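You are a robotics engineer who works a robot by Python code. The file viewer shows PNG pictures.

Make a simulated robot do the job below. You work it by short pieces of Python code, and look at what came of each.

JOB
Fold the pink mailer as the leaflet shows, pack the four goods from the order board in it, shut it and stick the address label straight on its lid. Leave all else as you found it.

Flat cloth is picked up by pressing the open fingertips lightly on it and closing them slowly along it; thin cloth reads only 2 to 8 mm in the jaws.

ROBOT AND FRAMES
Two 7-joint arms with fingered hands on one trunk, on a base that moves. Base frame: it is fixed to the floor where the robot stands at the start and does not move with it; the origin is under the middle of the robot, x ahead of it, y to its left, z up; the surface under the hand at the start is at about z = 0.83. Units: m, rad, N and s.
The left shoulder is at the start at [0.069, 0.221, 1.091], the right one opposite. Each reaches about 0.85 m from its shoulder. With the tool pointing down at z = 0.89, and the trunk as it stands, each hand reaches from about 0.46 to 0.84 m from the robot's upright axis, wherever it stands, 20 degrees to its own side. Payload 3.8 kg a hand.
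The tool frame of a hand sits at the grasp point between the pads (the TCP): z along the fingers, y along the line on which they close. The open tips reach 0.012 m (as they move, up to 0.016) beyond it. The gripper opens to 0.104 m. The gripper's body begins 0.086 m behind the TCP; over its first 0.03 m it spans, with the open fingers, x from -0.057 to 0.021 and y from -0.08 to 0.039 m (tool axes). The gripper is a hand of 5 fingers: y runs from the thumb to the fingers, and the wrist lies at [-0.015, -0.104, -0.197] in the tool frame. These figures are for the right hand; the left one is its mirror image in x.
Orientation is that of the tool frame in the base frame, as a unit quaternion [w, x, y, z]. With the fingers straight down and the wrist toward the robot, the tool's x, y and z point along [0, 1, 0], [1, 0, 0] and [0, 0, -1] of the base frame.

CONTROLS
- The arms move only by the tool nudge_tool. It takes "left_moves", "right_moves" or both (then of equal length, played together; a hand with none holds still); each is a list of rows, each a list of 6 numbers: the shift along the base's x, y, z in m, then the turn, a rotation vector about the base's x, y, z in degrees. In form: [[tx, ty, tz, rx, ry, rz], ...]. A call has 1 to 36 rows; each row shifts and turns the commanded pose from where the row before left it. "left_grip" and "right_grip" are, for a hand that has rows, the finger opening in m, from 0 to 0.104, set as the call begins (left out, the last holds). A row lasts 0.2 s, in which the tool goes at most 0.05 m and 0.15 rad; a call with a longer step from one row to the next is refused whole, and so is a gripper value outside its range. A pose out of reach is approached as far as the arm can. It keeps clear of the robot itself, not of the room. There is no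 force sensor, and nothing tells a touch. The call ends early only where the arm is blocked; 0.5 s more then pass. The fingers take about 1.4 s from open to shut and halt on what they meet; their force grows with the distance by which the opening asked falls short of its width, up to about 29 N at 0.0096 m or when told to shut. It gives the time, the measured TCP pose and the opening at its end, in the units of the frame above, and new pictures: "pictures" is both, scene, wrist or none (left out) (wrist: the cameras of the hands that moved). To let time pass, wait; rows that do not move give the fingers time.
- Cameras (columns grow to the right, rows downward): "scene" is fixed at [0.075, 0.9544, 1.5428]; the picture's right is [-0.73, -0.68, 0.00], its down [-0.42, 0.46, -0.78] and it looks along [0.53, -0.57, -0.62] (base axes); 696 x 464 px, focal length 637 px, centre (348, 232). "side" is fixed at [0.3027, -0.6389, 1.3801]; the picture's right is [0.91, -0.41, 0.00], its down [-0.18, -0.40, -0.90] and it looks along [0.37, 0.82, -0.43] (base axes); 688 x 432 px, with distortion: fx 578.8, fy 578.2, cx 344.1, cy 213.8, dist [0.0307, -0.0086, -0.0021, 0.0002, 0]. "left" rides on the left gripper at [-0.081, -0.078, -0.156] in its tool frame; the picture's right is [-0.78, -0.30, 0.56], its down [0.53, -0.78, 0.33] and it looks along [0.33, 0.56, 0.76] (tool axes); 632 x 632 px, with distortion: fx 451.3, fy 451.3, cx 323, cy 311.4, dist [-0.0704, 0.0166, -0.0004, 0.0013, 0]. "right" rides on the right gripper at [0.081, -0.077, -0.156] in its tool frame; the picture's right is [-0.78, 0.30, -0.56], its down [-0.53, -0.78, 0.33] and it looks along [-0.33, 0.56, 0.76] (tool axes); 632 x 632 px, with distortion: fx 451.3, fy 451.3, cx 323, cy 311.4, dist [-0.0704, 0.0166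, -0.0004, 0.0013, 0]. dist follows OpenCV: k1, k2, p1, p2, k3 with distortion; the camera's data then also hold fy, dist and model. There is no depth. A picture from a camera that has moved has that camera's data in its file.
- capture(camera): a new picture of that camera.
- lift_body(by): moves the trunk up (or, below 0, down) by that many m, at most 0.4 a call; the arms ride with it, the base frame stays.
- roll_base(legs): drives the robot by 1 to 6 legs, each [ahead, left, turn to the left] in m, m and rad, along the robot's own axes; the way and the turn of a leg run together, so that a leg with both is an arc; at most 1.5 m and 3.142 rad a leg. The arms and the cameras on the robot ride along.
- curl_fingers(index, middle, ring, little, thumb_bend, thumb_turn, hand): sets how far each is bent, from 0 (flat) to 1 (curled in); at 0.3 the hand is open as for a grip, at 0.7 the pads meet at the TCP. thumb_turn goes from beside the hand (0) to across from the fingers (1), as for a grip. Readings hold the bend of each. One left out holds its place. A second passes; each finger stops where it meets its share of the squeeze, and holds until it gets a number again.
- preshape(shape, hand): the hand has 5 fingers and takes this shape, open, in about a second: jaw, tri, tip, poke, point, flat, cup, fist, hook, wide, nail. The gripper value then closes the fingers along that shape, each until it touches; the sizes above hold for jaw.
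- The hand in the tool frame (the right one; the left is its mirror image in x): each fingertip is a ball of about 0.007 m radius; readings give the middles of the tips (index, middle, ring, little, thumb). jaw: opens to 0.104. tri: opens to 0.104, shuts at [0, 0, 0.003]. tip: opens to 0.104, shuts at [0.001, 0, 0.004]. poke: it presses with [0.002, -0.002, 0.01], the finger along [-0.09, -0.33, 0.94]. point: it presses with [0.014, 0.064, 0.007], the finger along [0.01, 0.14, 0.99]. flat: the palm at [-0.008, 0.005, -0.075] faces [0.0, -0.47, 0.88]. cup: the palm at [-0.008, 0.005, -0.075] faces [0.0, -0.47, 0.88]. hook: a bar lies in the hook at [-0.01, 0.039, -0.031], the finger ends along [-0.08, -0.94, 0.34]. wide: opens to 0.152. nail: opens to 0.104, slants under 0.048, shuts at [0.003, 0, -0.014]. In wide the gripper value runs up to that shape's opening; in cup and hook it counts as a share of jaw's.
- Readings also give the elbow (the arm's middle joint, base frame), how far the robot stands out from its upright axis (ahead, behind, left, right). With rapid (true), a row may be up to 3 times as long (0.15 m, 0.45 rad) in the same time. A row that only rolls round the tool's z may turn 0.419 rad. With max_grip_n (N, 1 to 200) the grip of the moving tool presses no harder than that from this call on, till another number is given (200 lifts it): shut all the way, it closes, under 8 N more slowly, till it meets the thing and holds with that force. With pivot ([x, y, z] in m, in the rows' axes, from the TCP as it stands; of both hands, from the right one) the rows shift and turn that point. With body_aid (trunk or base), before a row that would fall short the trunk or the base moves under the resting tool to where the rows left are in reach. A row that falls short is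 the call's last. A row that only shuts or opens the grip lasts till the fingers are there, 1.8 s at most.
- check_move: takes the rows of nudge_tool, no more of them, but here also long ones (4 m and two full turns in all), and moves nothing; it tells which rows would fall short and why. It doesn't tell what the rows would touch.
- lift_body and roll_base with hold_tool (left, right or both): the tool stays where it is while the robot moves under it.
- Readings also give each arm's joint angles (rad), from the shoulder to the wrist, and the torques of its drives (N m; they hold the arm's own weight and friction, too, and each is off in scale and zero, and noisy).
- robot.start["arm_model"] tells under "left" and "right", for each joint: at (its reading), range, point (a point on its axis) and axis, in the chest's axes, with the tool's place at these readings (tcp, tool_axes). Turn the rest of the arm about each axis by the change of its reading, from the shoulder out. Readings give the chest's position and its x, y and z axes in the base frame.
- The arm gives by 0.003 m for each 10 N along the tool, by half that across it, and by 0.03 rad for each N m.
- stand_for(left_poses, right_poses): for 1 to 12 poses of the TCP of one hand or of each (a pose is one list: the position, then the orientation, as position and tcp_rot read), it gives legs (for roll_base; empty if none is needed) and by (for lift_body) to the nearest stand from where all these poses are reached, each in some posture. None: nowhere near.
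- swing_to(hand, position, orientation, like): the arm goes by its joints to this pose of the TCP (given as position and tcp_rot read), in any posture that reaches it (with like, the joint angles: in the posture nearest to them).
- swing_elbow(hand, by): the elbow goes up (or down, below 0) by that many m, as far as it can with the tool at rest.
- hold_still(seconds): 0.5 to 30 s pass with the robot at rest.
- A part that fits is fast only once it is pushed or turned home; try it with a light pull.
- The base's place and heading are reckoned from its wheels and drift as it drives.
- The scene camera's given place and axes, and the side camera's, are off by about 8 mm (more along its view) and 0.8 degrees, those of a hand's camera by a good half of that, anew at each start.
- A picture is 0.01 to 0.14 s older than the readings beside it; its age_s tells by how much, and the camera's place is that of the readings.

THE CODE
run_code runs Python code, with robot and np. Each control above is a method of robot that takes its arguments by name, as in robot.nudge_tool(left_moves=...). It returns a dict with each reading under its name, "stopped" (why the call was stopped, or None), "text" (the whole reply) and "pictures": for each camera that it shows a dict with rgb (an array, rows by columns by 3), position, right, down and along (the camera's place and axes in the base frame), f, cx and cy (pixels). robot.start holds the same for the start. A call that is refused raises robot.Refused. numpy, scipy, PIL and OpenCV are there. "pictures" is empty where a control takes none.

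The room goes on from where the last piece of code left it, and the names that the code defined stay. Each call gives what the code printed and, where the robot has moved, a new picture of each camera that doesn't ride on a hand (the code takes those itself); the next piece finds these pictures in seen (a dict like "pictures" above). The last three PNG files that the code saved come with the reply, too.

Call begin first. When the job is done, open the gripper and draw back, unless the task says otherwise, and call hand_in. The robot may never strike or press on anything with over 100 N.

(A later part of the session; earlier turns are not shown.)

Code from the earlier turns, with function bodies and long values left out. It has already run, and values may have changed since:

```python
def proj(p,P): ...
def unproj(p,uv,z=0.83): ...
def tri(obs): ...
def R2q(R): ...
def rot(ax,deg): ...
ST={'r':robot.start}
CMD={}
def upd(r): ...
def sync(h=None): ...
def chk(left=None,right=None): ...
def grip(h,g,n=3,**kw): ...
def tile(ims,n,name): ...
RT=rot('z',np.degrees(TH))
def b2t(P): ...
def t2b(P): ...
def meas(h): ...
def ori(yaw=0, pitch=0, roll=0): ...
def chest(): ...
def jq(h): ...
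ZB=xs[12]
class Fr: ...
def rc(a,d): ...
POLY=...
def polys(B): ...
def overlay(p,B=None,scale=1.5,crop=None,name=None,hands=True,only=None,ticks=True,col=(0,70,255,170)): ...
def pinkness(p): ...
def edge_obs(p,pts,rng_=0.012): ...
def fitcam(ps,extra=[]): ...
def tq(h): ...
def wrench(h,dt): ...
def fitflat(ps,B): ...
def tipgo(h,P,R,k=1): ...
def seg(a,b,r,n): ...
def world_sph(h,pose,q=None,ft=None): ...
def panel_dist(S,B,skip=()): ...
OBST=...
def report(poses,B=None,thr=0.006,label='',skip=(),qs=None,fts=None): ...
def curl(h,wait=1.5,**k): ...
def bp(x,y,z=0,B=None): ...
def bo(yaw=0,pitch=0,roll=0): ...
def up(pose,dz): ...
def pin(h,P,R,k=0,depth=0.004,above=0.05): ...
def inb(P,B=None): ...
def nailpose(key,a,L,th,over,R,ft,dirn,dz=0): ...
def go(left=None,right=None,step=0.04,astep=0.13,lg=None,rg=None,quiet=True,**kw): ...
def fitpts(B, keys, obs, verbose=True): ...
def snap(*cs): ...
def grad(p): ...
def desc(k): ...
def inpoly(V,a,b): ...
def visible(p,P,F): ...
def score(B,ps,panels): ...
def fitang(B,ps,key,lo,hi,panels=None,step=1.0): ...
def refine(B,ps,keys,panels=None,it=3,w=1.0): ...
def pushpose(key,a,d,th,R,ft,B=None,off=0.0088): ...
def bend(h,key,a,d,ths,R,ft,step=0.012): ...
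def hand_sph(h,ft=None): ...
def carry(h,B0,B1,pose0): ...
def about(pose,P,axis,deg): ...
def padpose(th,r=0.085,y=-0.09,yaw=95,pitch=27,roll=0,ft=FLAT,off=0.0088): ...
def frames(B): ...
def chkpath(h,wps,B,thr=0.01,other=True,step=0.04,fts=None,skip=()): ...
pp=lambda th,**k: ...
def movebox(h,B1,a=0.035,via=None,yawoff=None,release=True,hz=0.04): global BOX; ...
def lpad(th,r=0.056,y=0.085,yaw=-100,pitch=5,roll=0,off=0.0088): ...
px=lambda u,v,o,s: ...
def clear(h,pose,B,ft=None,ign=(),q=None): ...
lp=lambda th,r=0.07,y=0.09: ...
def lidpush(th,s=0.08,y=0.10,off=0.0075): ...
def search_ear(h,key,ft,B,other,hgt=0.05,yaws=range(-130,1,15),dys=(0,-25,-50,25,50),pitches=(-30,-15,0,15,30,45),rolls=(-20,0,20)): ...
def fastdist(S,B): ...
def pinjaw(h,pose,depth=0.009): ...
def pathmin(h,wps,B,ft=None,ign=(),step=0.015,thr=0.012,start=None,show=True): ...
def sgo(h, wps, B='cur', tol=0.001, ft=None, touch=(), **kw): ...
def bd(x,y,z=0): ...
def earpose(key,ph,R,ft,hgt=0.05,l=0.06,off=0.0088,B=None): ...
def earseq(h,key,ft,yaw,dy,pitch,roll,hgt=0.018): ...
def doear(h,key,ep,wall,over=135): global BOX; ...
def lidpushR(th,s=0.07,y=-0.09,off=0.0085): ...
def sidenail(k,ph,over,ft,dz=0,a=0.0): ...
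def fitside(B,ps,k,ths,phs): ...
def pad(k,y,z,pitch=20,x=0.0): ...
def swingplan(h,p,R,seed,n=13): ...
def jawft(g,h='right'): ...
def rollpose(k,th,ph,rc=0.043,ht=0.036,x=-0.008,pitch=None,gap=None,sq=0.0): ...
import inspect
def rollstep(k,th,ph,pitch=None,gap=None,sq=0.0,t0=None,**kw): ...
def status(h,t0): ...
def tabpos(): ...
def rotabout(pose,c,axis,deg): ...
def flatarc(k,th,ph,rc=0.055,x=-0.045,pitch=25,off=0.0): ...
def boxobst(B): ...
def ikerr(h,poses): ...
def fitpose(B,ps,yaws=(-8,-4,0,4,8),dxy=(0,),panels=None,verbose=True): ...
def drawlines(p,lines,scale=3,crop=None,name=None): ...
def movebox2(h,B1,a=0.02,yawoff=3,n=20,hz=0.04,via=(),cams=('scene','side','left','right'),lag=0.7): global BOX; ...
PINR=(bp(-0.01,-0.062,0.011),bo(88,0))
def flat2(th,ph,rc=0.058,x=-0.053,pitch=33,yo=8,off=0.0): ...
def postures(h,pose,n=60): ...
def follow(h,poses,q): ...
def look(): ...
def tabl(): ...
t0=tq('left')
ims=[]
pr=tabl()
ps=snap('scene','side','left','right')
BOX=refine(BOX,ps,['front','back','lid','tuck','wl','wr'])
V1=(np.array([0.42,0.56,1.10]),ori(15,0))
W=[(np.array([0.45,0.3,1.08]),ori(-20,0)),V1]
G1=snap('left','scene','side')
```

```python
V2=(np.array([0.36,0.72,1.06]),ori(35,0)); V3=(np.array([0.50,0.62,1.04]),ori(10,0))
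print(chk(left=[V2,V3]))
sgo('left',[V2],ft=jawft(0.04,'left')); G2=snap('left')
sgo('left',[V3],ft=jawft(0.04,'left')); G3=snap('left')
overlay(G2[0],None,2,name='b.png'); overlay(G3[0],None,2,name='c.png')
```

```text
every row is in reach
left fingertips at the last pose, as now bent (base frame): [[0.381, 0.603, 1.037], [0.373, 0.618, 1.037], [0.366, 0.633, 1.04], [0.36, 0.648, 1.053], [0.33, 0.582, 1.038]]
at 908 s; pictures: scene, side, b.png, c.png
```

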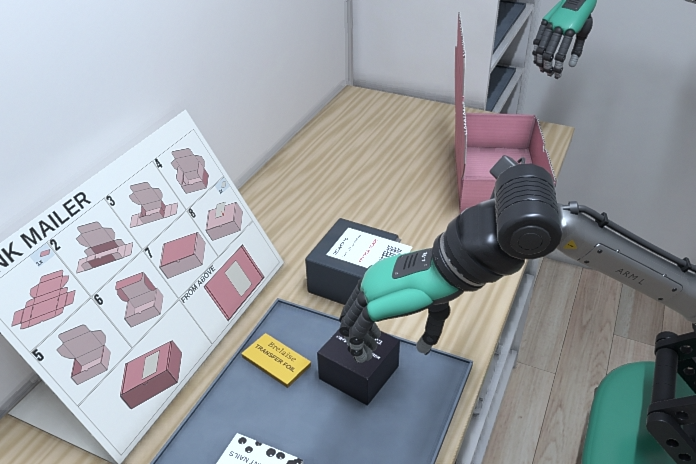

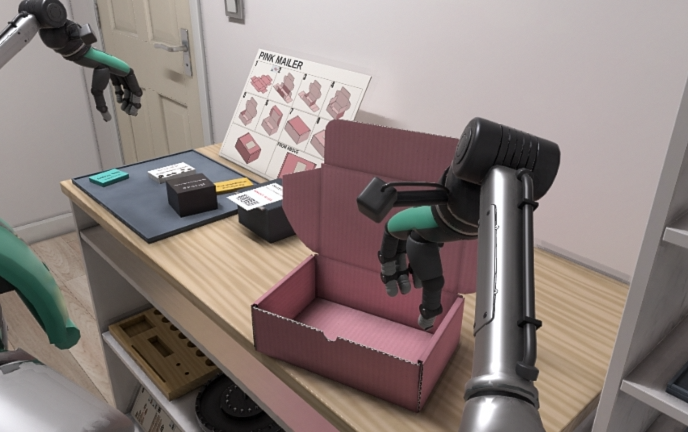

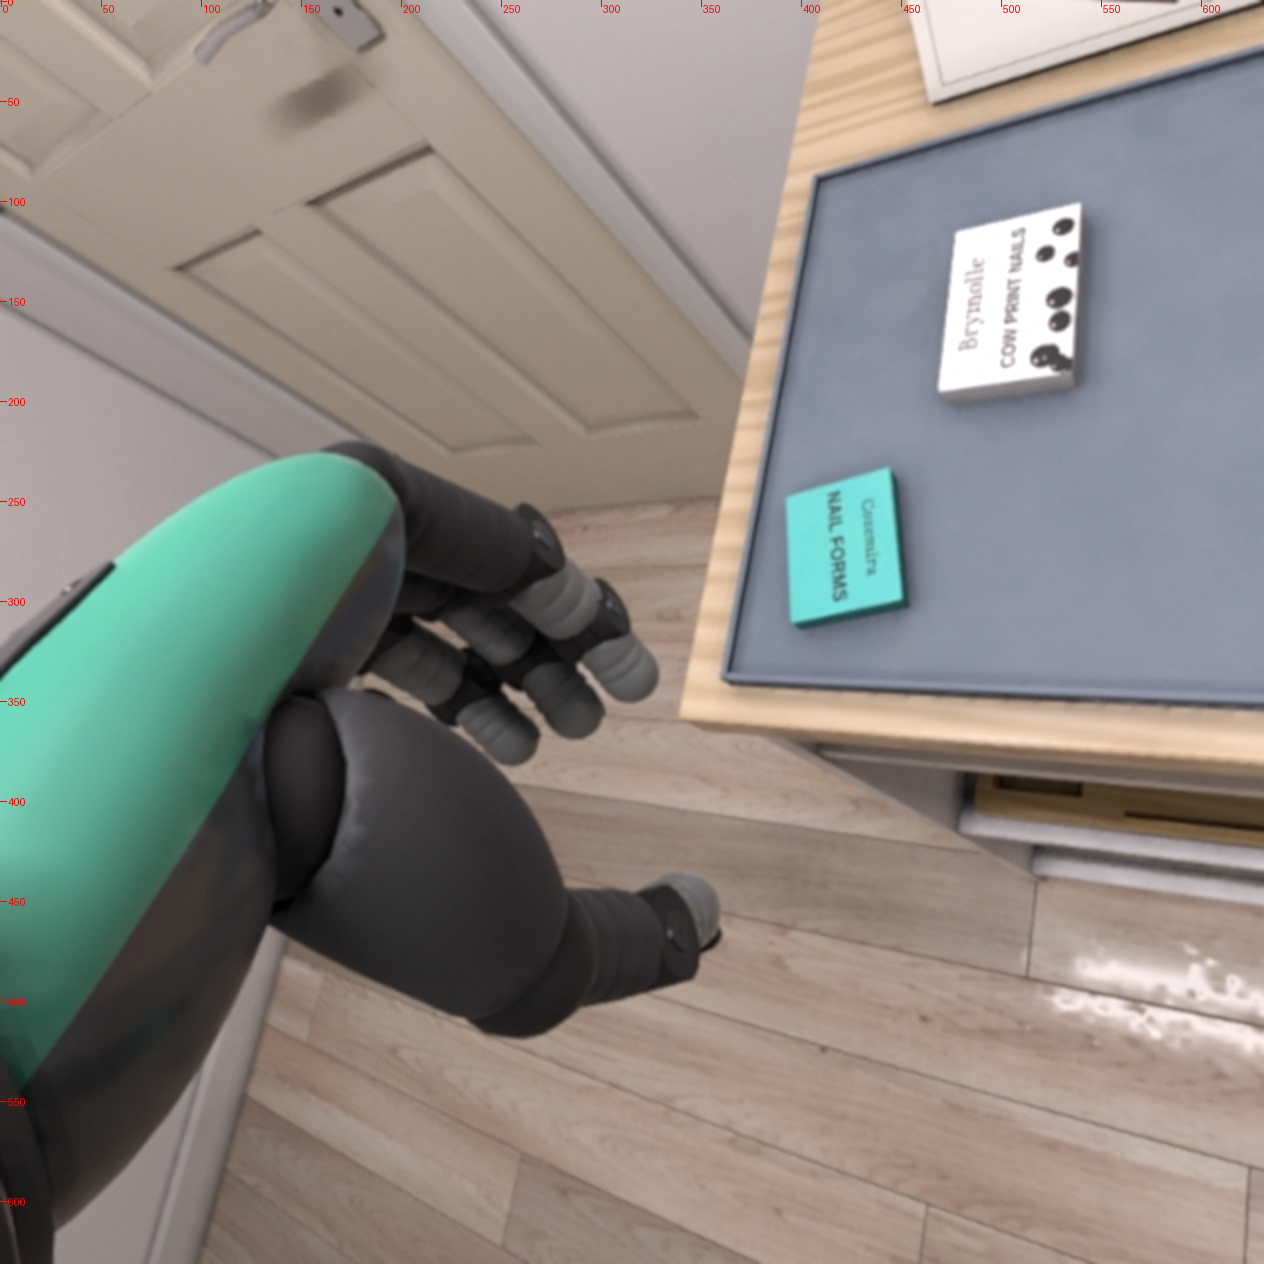

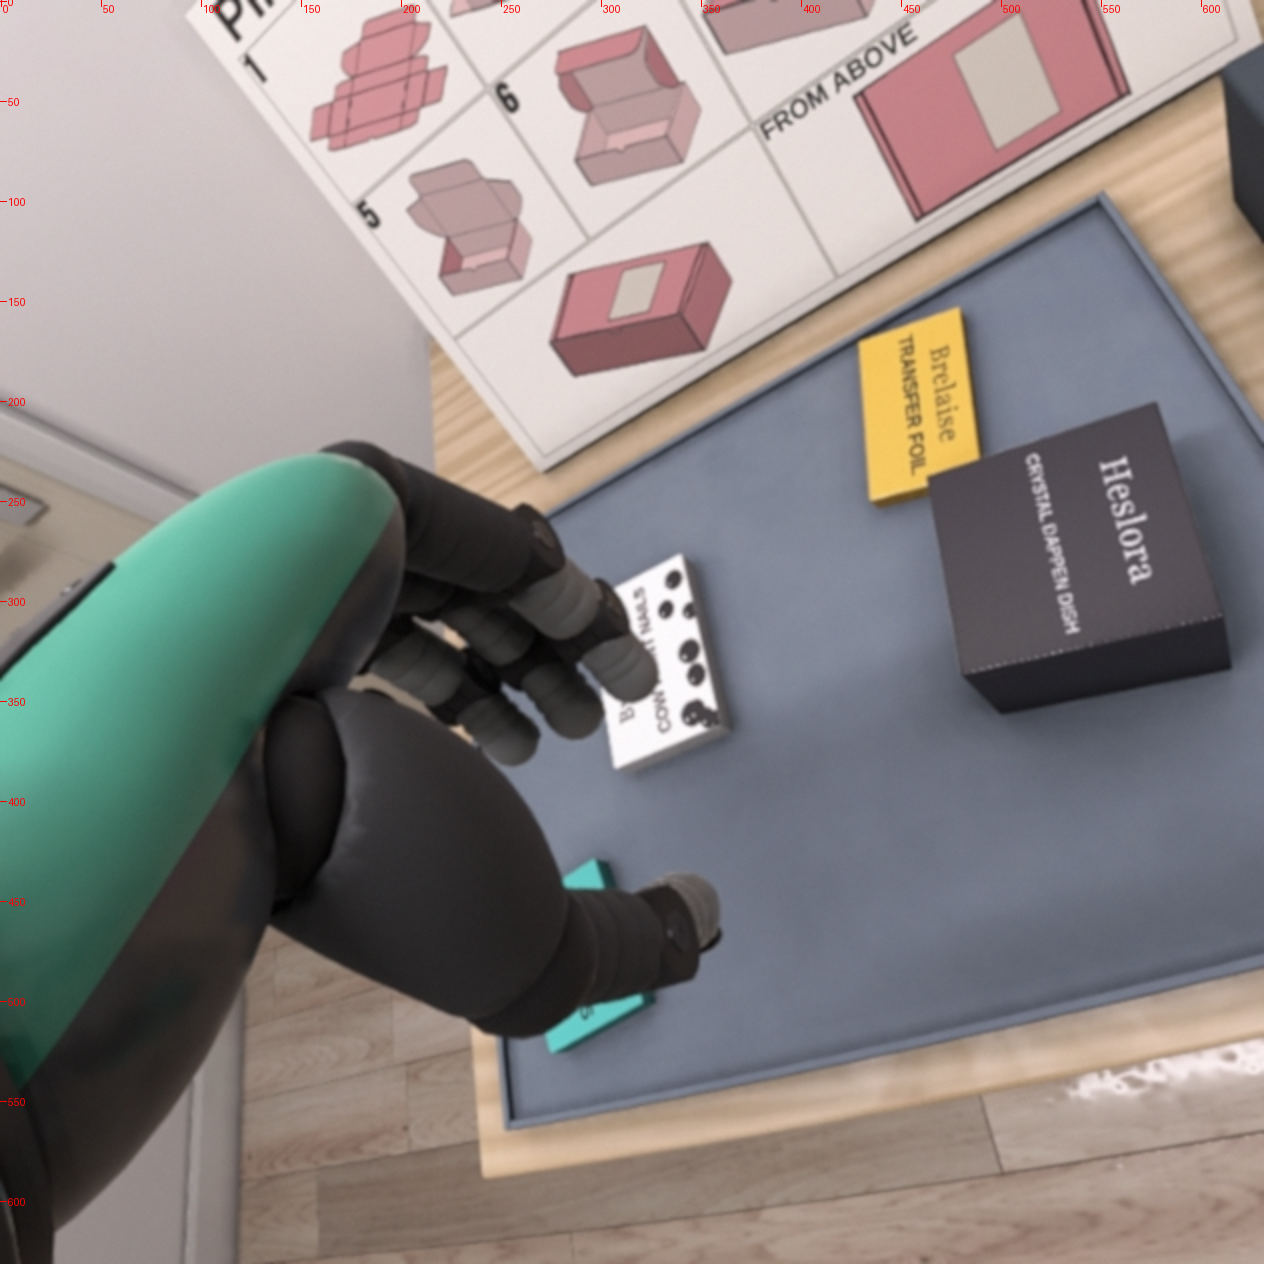

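```python
from scipy.optimize import least_squares
g1,g2,g3,sc,sd=G1[0],G2[0],G3[0],G1[1],G1[2]
h2=lambda u,v:(u/2-0.25,v/2-0.25)
# corner codes: (sx,sy,top): sx +1 far, sy +1 left
OBS={'white':[(g2,h2(956,232),(1,1,1)),(g2,h2(1081,203),(1,-1,1)),(g2,h2(1074,372),(-1,-1,1)),(g2,h2(938,391),(-1,1,1)),(g2,h2(945,404),(-1,1,0)),(g2,h2(1075,388),(-1,-1,0)),
  (g3,h2(682,553),(1,-1,1)),(g3,h2(727,718),(-1,-1,1)),(g3,h2(613,768),(-1,1,1)),(g1,h2(578,534),(1,1,1)),(g1,h2(654,499),(1,-1,1)),(sc,(237,433),(1,-1,1)),(sc,(302,459),(-1,-1,1))],
 'teal':[(g2,h2(786,495),(1,1,1)),(g2,h2(891,467),(1,-1,1)),(g2,h2(904,600),(-1,-1,1)),(g2,h2(791,623),(-1,1,1)),(g3,h2(594,858),(1,-1,1)),(g3,h2(549,1051),(-1,1,1)),(g1,h2(570,737),(1,-1,1)),(g1,h2(597,838),(-1,-1,1)),(g2,h2(909,606),(-1,-1,0)),(g1,h2(604,845),(-1,-1,0))],
 'yellow':[(g3,h2(858,342),(1,1,1)),(g3,h2(960,307),(1,-1,1)),(g3,h2(869,501),(-1,1,1)),(g1,h2(808,334),(1,1,1)),(g1,h2(889,313),(1,-1,1)),(g1,h2(803,464),(-1,1,1)),(sc,(241,354),(1,1,1)),(sc,(264,333),(1,-1,1)),(sc,(311,363),(-1,-1,1)),(sc,(287,384),(-1,1,1)),(g3,h2(874,507),(-1,1,0))],
 'black':[(g3,h2(928,478),(1,1,1)),(g3,h2(1157,402),(1,-1,1)),(g3,h2(1222,615),(-1,-1,1)),(g3,h2(963,674),(-1,1,1)),(g3,h2(1002,713),(-1,1,0)),(g3,h2(1231,667),(-1,-1,0)),(g1,h2(834,447),(1,1,1)),(g1,h2(1002,402),(1,-1,1)),(g1,h2(1018,562),(-1,-1,1)),(g1,h2(839,597),(-1,1,1)),(g1,h2(881,634),(-1,1,0)),(g1,h2(1047,606),(-1,-1,0)),(sc,(317,351),(1,1,1)),(sc,(352,317),(1,-1,1)),(sc,(400,341),(-1,-1,1)),(sc,(366,377),(-1,1,1)),(sc,(367,404),(-1,1,0))]}
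def gcorner(v,c):
    x,y,yaw,L,Wd,z0,H=v; return np.array([x,y,z0])+rot('z',yaw)@np.array([c[0]*L/2,c[1]*Wd/2,c[2]*H])
GOODS={}
for k,obs in OBS.items():
    c0=np.mean([unproj(p,uv,0.85)[0] for p,uv,c in obs],0)
    r=least_squares(lambda v:np.concatenate([proj(p,gcorner(v,c)[None])[0]-uv for p,uv,c in obs]),[c0[0],c0[1],0,0.08,0.06,0.838,0.015],x_scale=[.01,.01,5,.01,.01,.01,.01])
    GOODS[k]=r.x; print(k,np.round(r.x,4),'rms %.2f'%np.sqrt(np.mean(r.fun**2)))
# tray corners
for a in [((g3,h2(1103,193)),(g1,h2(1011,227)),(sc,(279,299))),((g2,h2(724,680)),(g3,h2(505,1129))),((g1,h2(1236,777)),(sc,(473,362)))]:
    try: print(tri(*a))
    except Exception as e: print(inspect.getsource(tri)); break
```

```text
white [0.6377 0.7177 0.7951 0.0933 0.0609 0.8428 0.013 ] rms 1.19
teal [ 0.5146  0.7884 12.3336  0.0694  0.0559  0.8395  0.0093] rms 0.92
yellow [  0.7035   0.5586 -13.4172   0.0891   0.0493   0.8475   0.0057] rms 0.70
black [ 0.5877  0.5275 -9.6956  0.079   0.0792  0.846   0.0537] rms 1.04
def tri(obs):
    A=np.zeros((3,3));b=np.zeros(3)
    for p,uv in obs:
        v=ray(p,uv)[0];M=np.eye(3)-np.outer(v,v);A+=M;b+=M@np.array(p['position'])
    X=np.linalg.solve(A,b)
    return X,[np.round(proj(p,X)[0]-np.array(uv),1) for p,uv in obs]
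at 908 s; pictures: none, as the robot has not moved
```

```python
for a in [[(g3,h2(1103,193)),(g1,h2(1011,227)),(sc,(279,299))],[(g2,h2(724,680)),(g3,h2(505,1129))],[(g1,h2(1236,777)),(sc,(473,362))]]: print(tri(a))
print({k:np.round(POLY[k],4).tolist() for k in('wl','tuck')})
print(ST['r']['chest position'],ST['r']['trunk travel left (down, up)'],ST['r']['stands out'],ST['r']['robot x, y, heading'])
def P7(pose): return [float(v) for v in t2b(pose[0])]+list(R2q(RT@pose[1]))
for k,v in GOODS.items():
    for dy in (0,90,-90):
        for pitch in (0,):
            pose=(np.array([v[0],v[1],0.853 if k!='black' else 0.88]),ori(v[2]+dy,pitch))
            r=robot.stand_for(left_poses=[P7(pose)])
            print(k,dy,r['text'].split('\n')[0][:150])
```

```text
(array([0.7618, 0.4492, 0.8494]), [array([1.3, 0.1]), array([-0.8, -0.3]), array([-0.1,  0.1])])
(array([0.446 , 0.8425, 0.8445]), [array([-0.8, -1. ]), array([1.1, 0.8])])
(array([0.4484, 0.4456, 0.8472]), [array([-0.3, -1.2]), array([0.6, 0.3])])
{'wl': [[0.002, 0.0], [0.006, 0.015], [0.018, 0.034], [0.038, 0.052], [0.069, 0.068], [0.125, 0.068], [0.149, 0.0]], 'tuck': [[-0.11, 0.0], [-0.11, 0.055], [-0.104, 0.067], [-0.092, 0.073], [0.092, 0.073], [0.104, 0.067], [0.11, 0.055], [0.11, 0.0]]}
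[0.0723, -0.1493, 1.1821] [-0.254, 0.203] [0.567, 0.358, 0.682, 0.539] [0.0704, -0.15, 0.32]
white 0 legs: [[0.15, 0.15, 0.0]]
white 90 legs: [[0.15, 0.15, 0.0]]
white -90 legs: [[0.15, 0.3, 0.0]]
teal 0 legs: [[0.15, 0.15, 0.0]]
teal 90 legs: [[0.15, 0.15, 0.0]]
teal -90 legs: [[0.15, 0.3, 0.0]]
yellow 0 legs: [[0.15, 0.15, 0.0]]
yellow 90 legs: [[0.15, 0.075, 0.0]]
yellow -90 legs: [[0.15, 0.3, 0.0]]
black 0 legs: [[0.075, 0.075, 0.0]]
black 90 legs: [[0.075, 0.0, 0.0]]
black -90 legs: [[0.15, 0.15, 0.0]]
at 908 s; pictures: scene, side
```

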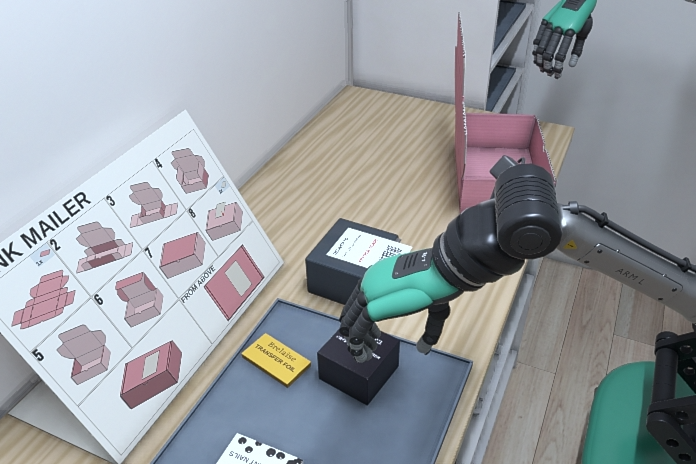

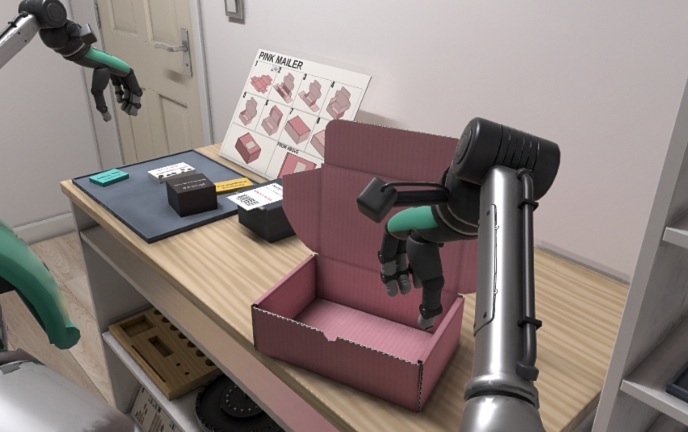

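```python
for z in (0.15,0.25,0.3): print(z,unproj(sc,(590,425),z),unproj(sc,(600,385),z))
print(robot.start['stands out'])
def best(h,pose,shift,n=12):
    ps_=postures(h,(pose[0]-np.array(shift),pose[1]),n); ps_=[(m,q) for m,q in ps_ if q[5]<0]
    return (round(ps_[0][0],2),round(ps_[0][1][3],2)) if ps_ else None
for shift in [(0.05,0.33,0),(0.05,0.28,-0.05),(0.0,0.33,-0.08)]:
    print(shift)
    for k,v in GOODS.items():
        print('  ',k,[best('left',(np.array([v[0],v[1],0.853 if k!='black' else 0.88]),ori(v[2]+dy,0)),shift) for dy in (0,90,-90)])
    print('   box',[best('left',(np.array([0.56,0.03,0.85]),ori(dy,0)),shift) for dy in (0,-30,-90)])
```

```text
0.15 [[ 0.2226 -0.0771  0.15  ]] [[ 0.2177 -0.2174  0.15  ]]
0.25 [[0.2315 0.0034 0.25  ]] [[ 0.2269 -0.1269  0.25  ]]
0.3 [[0.2359 0.0437 0.3   ]] [[ 0.2315 -0.0816  0.3   ]]
[0.58, 0.316, 0.576, 0.395]
(0.05, 0.33, 0)
   white [(np.float64(0.98), np.float64(1.49)), (np.float64(0.15), np.float64(1.14)), None]
   teal [(np.float64(0.63), np.float64(1.88)), (np.float64(0.38), np.float64(1.62)), (np.float64(0.21), np.float64(1.13))]
   yellow [(np.float64(0.74), np.float64(1.27)), (np.float64(0.33), np.float64(0.77)), None]
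   black [(np.float64(0.62), np.float64(1.9)), (np.float64(0.28), np.float64(1.51)), (np.float64(0.24), np.float64(1.2))]
   box [None, None, None]
(0.05, 0.28, -0.05)
   white [(np.float64(1.08), np.float64(1.44)), (np.float64(0.35), np.float64(1.15)), None]
   teal [(np.float64(0.71), np.float64(1.8)), (np.float64(0.35), np.float64(1.59)), (np.float64(0.52), np.float64(0.95))]
   yellow [(np.float64(0.31), np.float64(1.29)), (np.float64(0.4), np.float64(0.92)), None]
   black [(np.float64(0.6), np.float64(1.92)), (np.float64(0.31), np.float64(1.6)), (np.float64(0.25), np.float64(1.18))]
   box [None, (np.float64(0.1), np.float64(1.04)), (np.float64(0.03), np.float64(0.53))]
(0.0, 0.33, -0.08)
   white [(np.float64(0.82), np.float64(1.31)), (np.float64(0.4), np.float64(0.84)), None]
   teal [(np.float64(0.7), np.float64(1.77)), (np.float64(0.21), np.float64(1.45)), (np.float64(0.29), np.float64(0.92))]
   yellow [(np.float64(0.88), np.float64(1.02)), None, None]
   black [(np.float64(0.79), np.float64(1.73)), (np.float64(0.23), np.float64(1.29)), (np.float64(0.43), np.float64(0.88))]
   box [None, None, None]
at 908 s; pictures: none, as the robot has not moved
```

```python
def gp(k,dy,z=None,pitch=0):
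    v=GOODS[k]; return (np.array([v[0],v[1],z or (0.853 if k!='black' else 0.88)]),ori(v[2]+dy,pitch))
picks=[gp('white',90),gp('teal',0),gp('yellow',90),gp('black',0)]
for by in (0.04,0.09):
  for yaw in (0,-30):
    pl=[(np.array([0.55,by-0.04,0.85]),ori(yaw,0)),(np.array([0.55,by-0.04,1.0]),ori(yaw,0))]
    r=robot.stand_for(left_poses=[P7(p) for p in picks+pl]); print(by,yaw,r['text'].replace('\n',' | ')[:200])
for shift in [(0.1,0.15,-0.05),(0.1,0.2,-0.05),(0.08,0.18,-0.1)]:
    print(shift,[best('left',p,shift) for p in picks],[best('left',(np.array([0.56,0.05,0.85]),ori(dy,0)),shift) for dy in (0,-30,-90)])
```

```text
0.04 0 legs: [[0.15, 0.15, 0.0]] | by: -0.1
0.04 -30 legs: [[0.15, 0.15, 0.0]] | by: -0.1
0.09 0 legs: [[0.15, 0.15, 0.0]] | by: -0.1
0.09 -30 legs: [[0.15, 0.15, 0.0]] | by: -0.1
(0.1, 0.15, -0.05) [(np.float64(0.49), np.float64(1.18)), (np.float64(0.18), np.float64(1.49)), (np.float64(0.27), np.float64(1.24)), (np.float64(0.57), np.float64(1.94))] [(np.float64(0.55), np.float64(1.73)), (np.float64(0.69), np.float64(1.8)), (np.float64(0.74), np.float64(1.51))]
(0.1, 0.2, -0.05) [(np.float64(0.47), np.float64(1.31)), (np.float64(0.74), np.float64(1.69)), (np.float64(0.41), np.float64(1.28)), (np.float64(0.48), np.float64(2.03))] [(np.float64(0.36), np.float64(1.56)), (np.float64(0.47), np.float64(1.66)), (np.float64(0.42), np.float64(1.37))]
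(0.08, 0.18, -0.1) [(np.float64(0.35), np.float64(1.18)), (np.float64(0.66), np.float64(1.58)), (np.float64(0.15), np.float64(1.17)), (np.float64(0.58), np.float64(1.94))] [(np.float64(0.46), np.float64(1.59)), (np.float64(0.12), np.float64(1.68)), (np.float64(0.62), np.float64(1.36))]
at 908 s; pictures: scene, side
```

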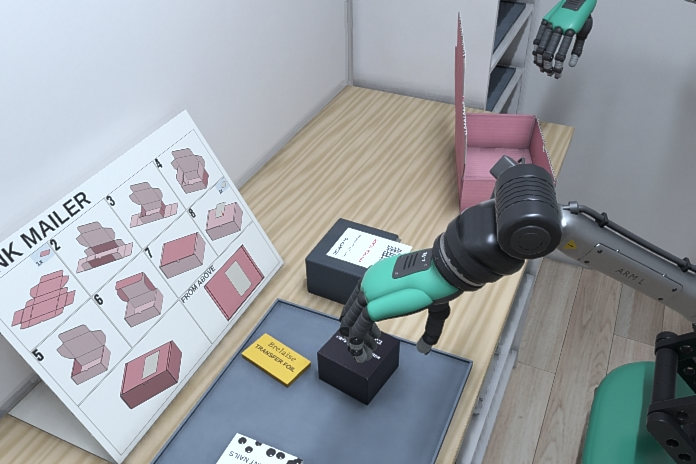

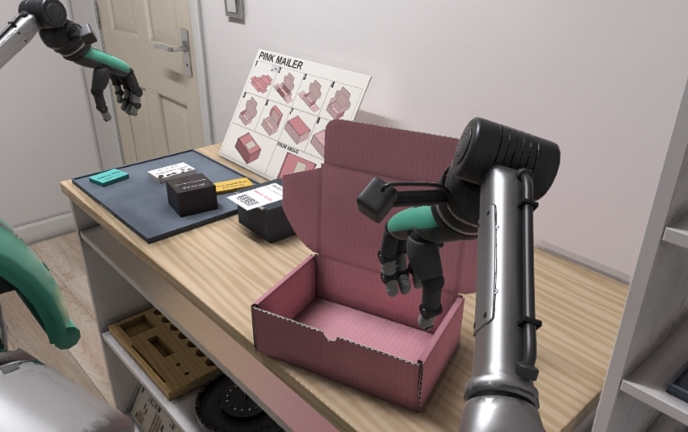

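```python
sgo('left',[(np.array([0.42,0.40,1.10]),ori(-30,10))],ft=jawft(0.04,'left'))
B1=dict(BOX,x=0.575,y=0.04,yaw=-4)
print(boxobst(B1))
ps=movebox2('right',B1,a=-0.0,yawoff=3,via=[dict(BOX,x=0.565,y=0.0,yaw=8)])
tile([overlay(p,BOX,1.0) for p in ps],2,'a.png')
```

```text
{'printer': (np.float64(0.092), 'wl'), 'label': (np.float64(0.109), 'wl'), 'shelf': (np.float64(0.169), 'wr'), 'wall': (np.float64(0.325), 'tuck')}
pose 0.5733 0.0286 -12.87 [np.float64(72.1), np.float64(72.1), np.float64(72.1), np.float64(72.1), np.float64(66.5)]
{'front': 87.7955, 'back': 84.3591, 'lid': 1.9909}
at 923 s; pictures: scene, side, a.png
```

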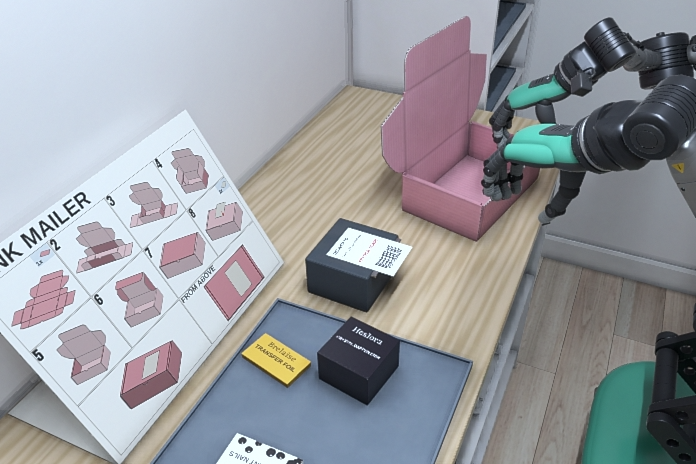

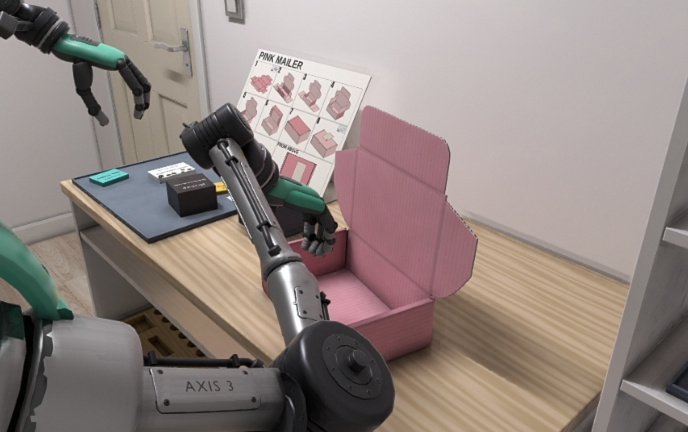

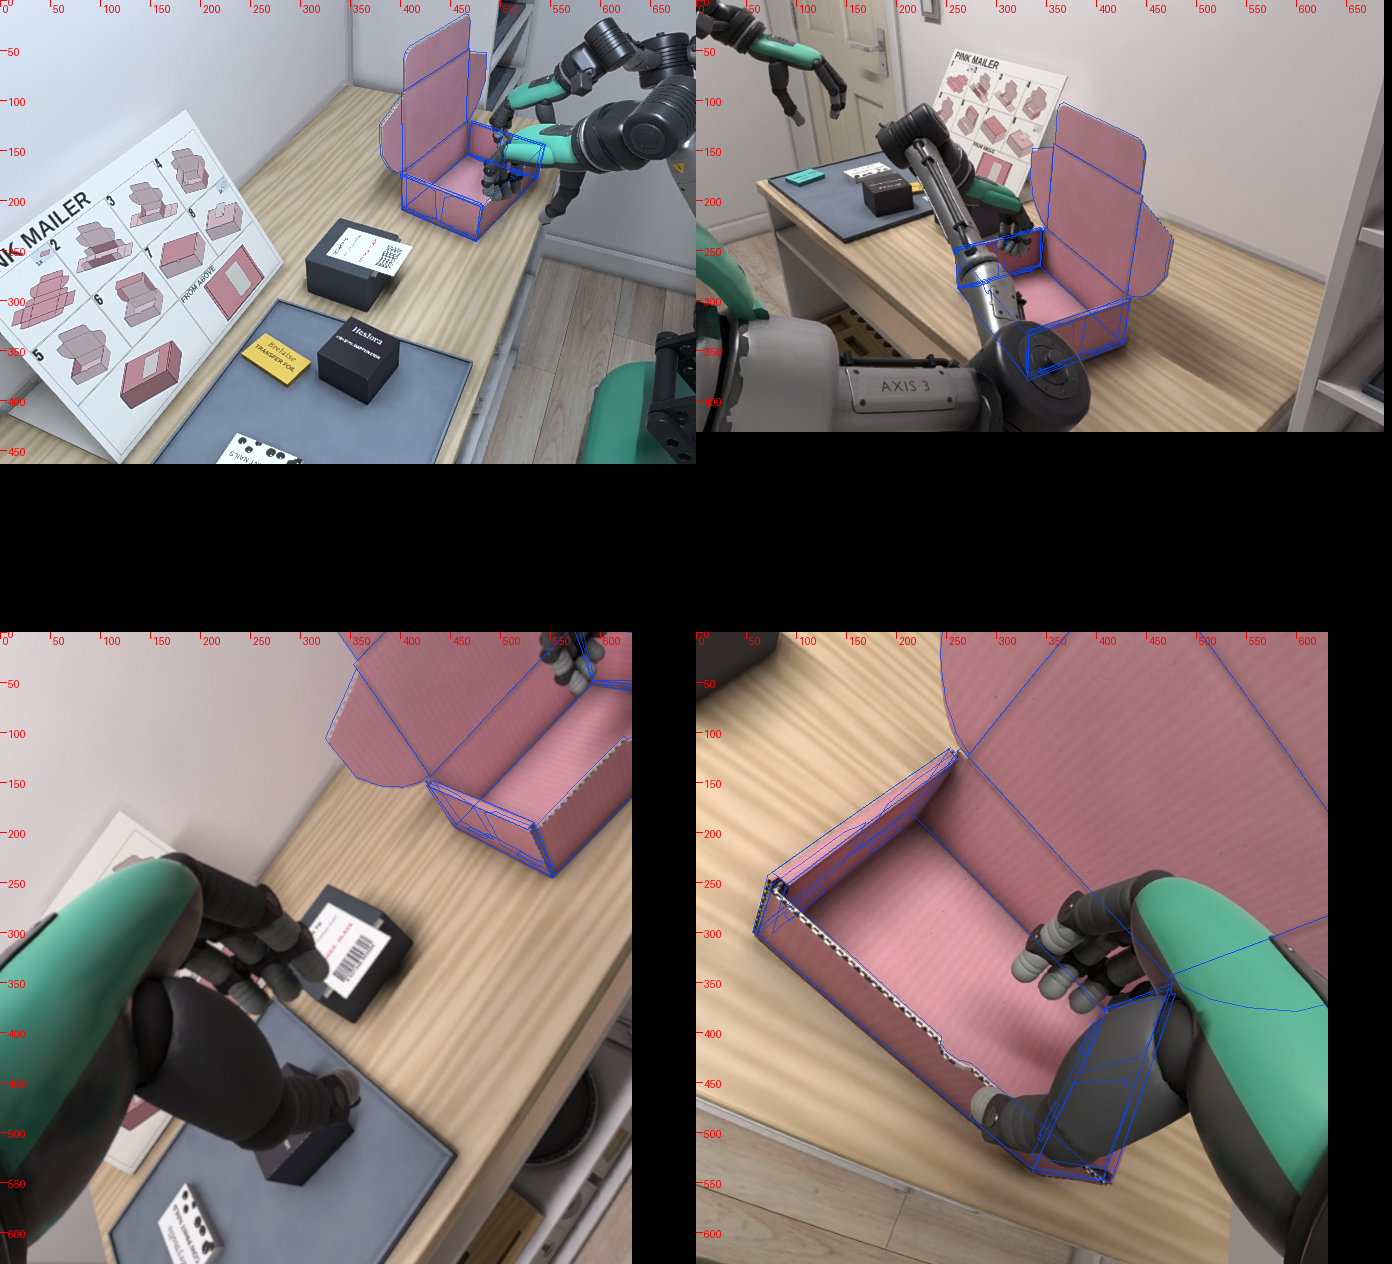

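```python
W=[(np.array([0.46,-0.08,1.03]),ori(10,0)),(np.array([0.33,-0.42,1.06]),ori(10,10))]
print(chk(right=W)); sgo('right',W,ft=jawft(0.05))
r=upd(robot.roll_base(legs=[[0.1,0.18,-0.003]])); print(r['stopped'],r['robot x, y, heading'],b2t([r['robot x, y, heading'][0],r['robot x, y, heading'][1],0]))
r=upd(robot.lift_body(by=-0.05)); sync(); print(r['stopped'],chest()[0],meas('left')[0],meas('right')[0],jq('left'),jq('right'))
ps=snap('left','right','scene','side')
def drawgoods(p,im=None,scale=1.5,G=None):
    lines=[]
    for k,v in (G or GOODS).items():
        c=[(1,1),(1,-1),(-1,-1),(-1,1),(1,1)]
        lines.append(([gcorner(v,(a,b,1)) for a,b in c],(255,0,0))); lines.append(([gcorner(v,(a,b,0)) for a,b in c],(0,255,0,120)))
    return drawlines(p,lines,scale)
tile([drawgoods(ps[0],scale=1.2),overlay(ps[1],BOX,1.2)],2,'a.png')
```

```text
every row is in reach
right fingertips at the last pose, as now bent (base frame): [[0.542, -0.425, 1.062], [0.55, -0.439, 1.062], [0.558, -0.454, 1.066], [0.564, -0.467, 1.078], [0.488, -0.46, 1.052]]
NOTE: ['right hand out of reach, approached as far as the arm can: row 10 (row 10: joint 4 at its end (1 is at the shoulder); short by 0.012 m and 0.017 rad)']
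right cmd [ 0.33 -0.42  1.06] meas [ 0.3874 -0.2724  1.0476]
Traceback (most recent call last):
  File "code139", line 3, in <module>
    print(chk(right=W)); sgo('right',W,ft=jawft(0.05))
                         ~~~^^^^^^^^^^^^^^^^^^^^^^^^^^
  File "code63", line 21, in sgo
    return go(**{h:wps},**kw)
  File "code29", line 18, in go
    raise RuntimeError('STOPPED: %s'%r['stopped'])
RuntimeError: STOPPED: None
at 926 s; pictures: scene, side
```

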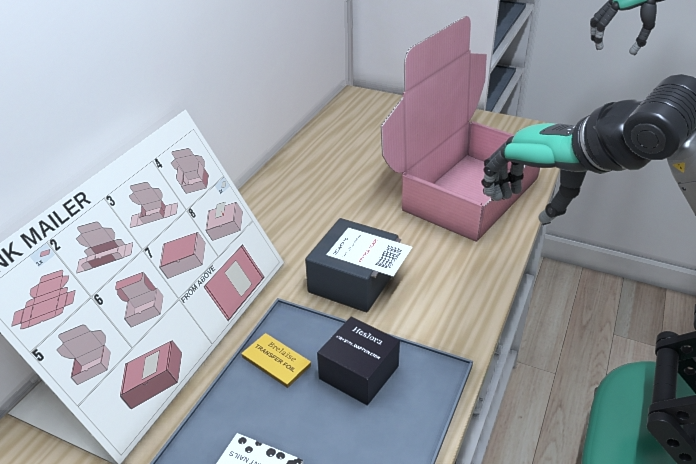

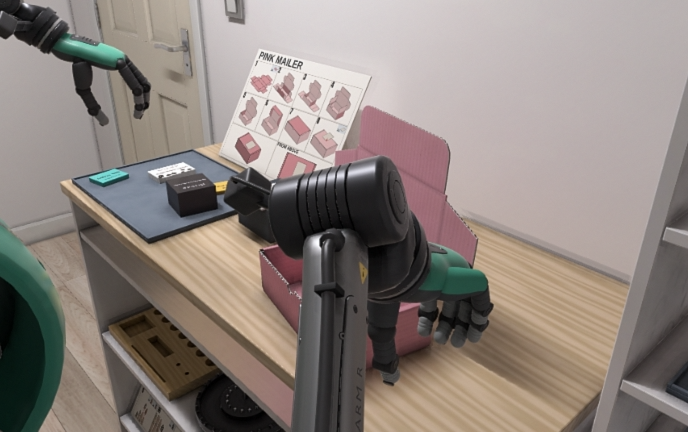

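```python
W=[(np.array([0.40,-0.42,1.02]),ori(0,10)),(np.array([0.32,-0.55,0.92]),ori(-15,10)),(np.array([0.2,-0.55,0.8]),ori(-20,10))]
t=chk(right=W); print(t); pathmin('right',W,BOX,thr=0.06)
if 'every' in t: sgo('right',W,ft=jawft(0.05))
print(jq('right'),b2t(np.array(ST['r']['right_elbow'])),ST['r']['stands out'])
```

```text
every row is in reach
right fingertips at the last pose, as now bent (base frame): [[0.467, -0.606, 0.802], [0.466, -0.622, 0.802], [0.466, -0.639, 0.806], [0.464, -0.653, 0.818], [0.402, -0.609, 0.792]]
right 36 steps; {'IK': '-5  @0'}
[-0.616  0.044  1.087  2.101  1.075 -0.991 -0.588] [-0.1385 -0.262   0.9526] [0.487, 0.358, 0.532, 0.615]
at 930 s; pictures: scene, side
```

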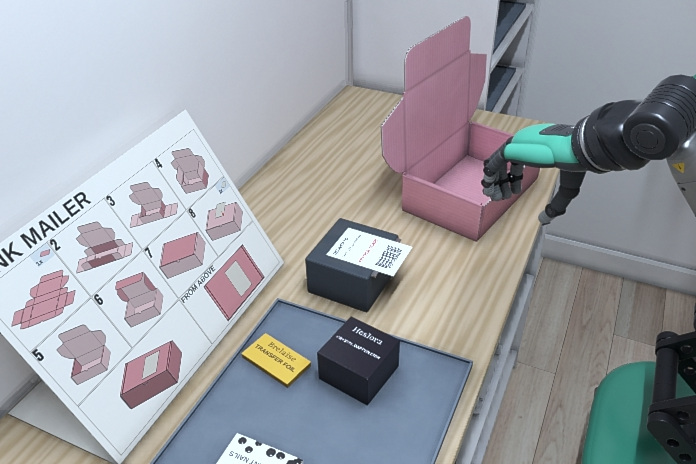

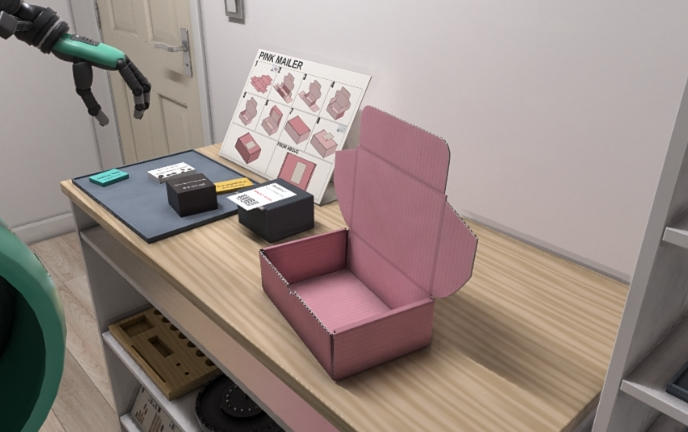

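```python
ps0=snap('scene','side'); BOX=fitpose(BOX,ps0,yaws=(0,))
r=upd(robot.roll_base(legs=[[0.1,0.18,-0.003]])); print(r['stopped'],r['robot x, y, heading'],b2t([r['robot x, y, heading'][0],r['robot x, y, heading'][1],0]))
r=upd(robot.lift_body(by=-0.05)); sync(); print(r['stopped'],chest()[0],meas('left')[0],meas('right')[0],jq('left'),jq('right'))
ps=snap('left','right','scene','side')
def drawgoods(p,scale=1.5,G=None,crop=None):
    lines=[]
    for k,v in (G or GOODS).items():
        c=[(1,1),(1,-1),(-1,-1),(-1,1),(1,1)]
        lines.append(([gcorner(v,(a,b,1)) for a,b in c],(255,0,0))); lines.append(([gcorner(v,(a,b,0)) for a,b in c],(0,255,0,120)))
    return drawlines(p,lines,scale,crop)
drawgoods(ps[0],scale=2).save('a.png')
```

```text
pose 0.5735 0.0278 -12.86 [np.float64(60.5)]
None [0.1127, 0.0524, 0.32] [0.1022 0.179  0.    ]
None [0.1151 0.1787 1.1309] [0.5198 0.5778 1.0507] [ 0.2973 -0.371   0.7526] [ 0.305  0.951  0.656  2.035  1.478 -1.716 -0.274] [-0.763  0.115  1.049  2.122  1.187 -0.85  -0.524]
at 933 s; pictures: scene, side, a.png
```

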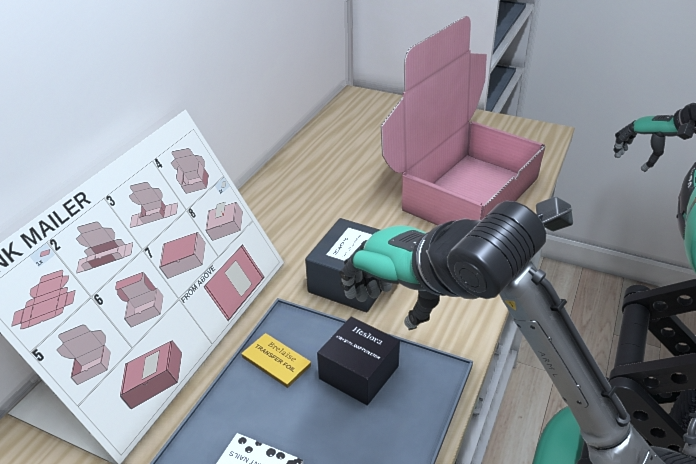

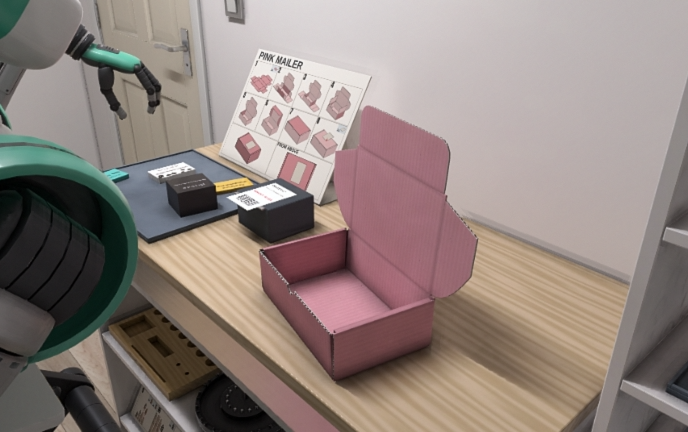

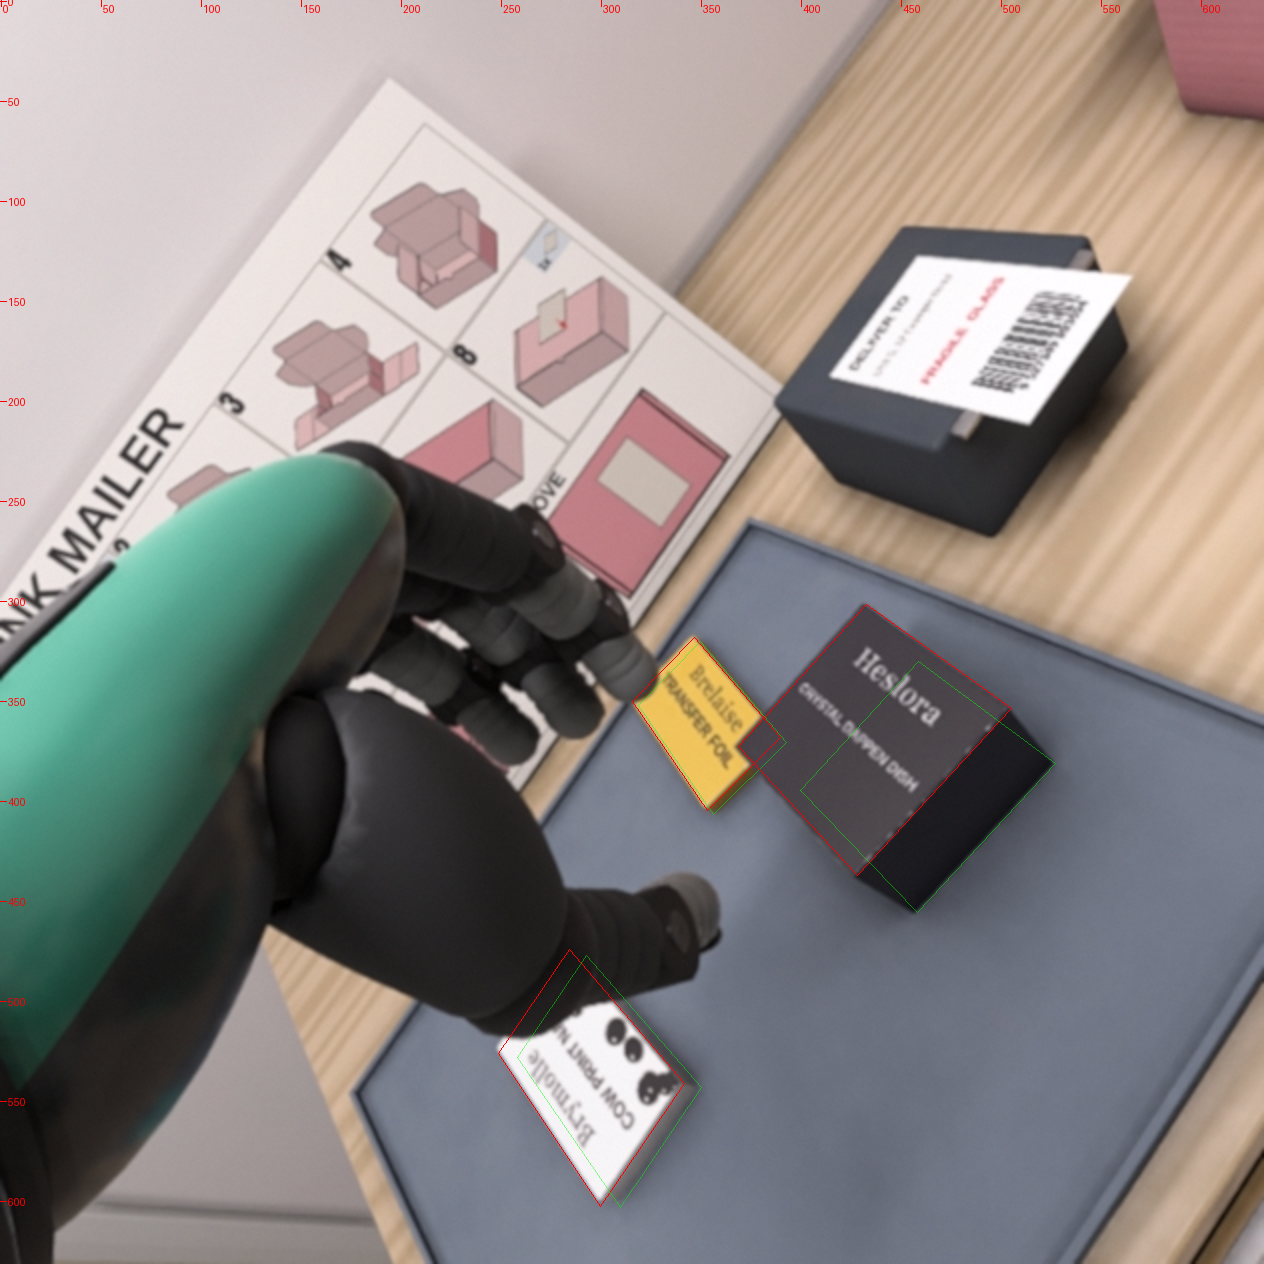

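```python
pc=ps[0]
LBR=tri([(g1,h2(1152,108)),(pc,h2(783,390)),(sc,(283,263))]); LBL=tri([(g1,h2(552,425)),(g3,h2(544,471)),(g2,h2(932,103))]); LTR=tri([(pc,h2(389,77)),(sc,(186,110)),(sd,(371,75))])
print(LBR,LBL,LTR)
def gpose(k,dy,z,off=0.0):
    v=GOODS[k]; R=ori(v[2]+dy,0); return (np.array([v[0],v[1],z])-R[:,0]*off,R)
Gb=gpose('black',0,0.876,0.006)
grip('left',0.104,4,max_grip_n=200)
W=[up(Gb,0.11),up(Gb,0.05)]
print(chk(left=W+[Gb])); go(left=W,step=0.03)
pl=snap('left')[0]; drawgoods(pl,1.5).save('a.png'); print(jq('left'))
```

```text
(array([0.8044, 0.3633, 0.8438]), [array([-2.7, -2.2]), array([3.8, 2. ]), array([-0.3, -1.2])]) (array([0.808 , 0.7818, 0.8321]), [array([-0.6, -0.6]), array([0.1, 0.2]), array([0.4, 0.7])]) (array([0.955 , 0.3603, 1.0975]), [array([ 1.6, -0.5]), array([-1.4, -0.8]), array([-0.7,  0.2])])
every row is in reach
left fingertips at the last pose, as now bent (base frame): [[0.522, 0.534, 0.872], [0.523, 0.551, 0.872], [0.522, 0.568, 0.875], [0.517, 0.582, 0.895], [0.407, 0.523, 0.875]]
[ 0.325  1.044  0.094  2.072  1.045 -1.414  0.237]
at 941 s; pictures: scene, side, a.png
```

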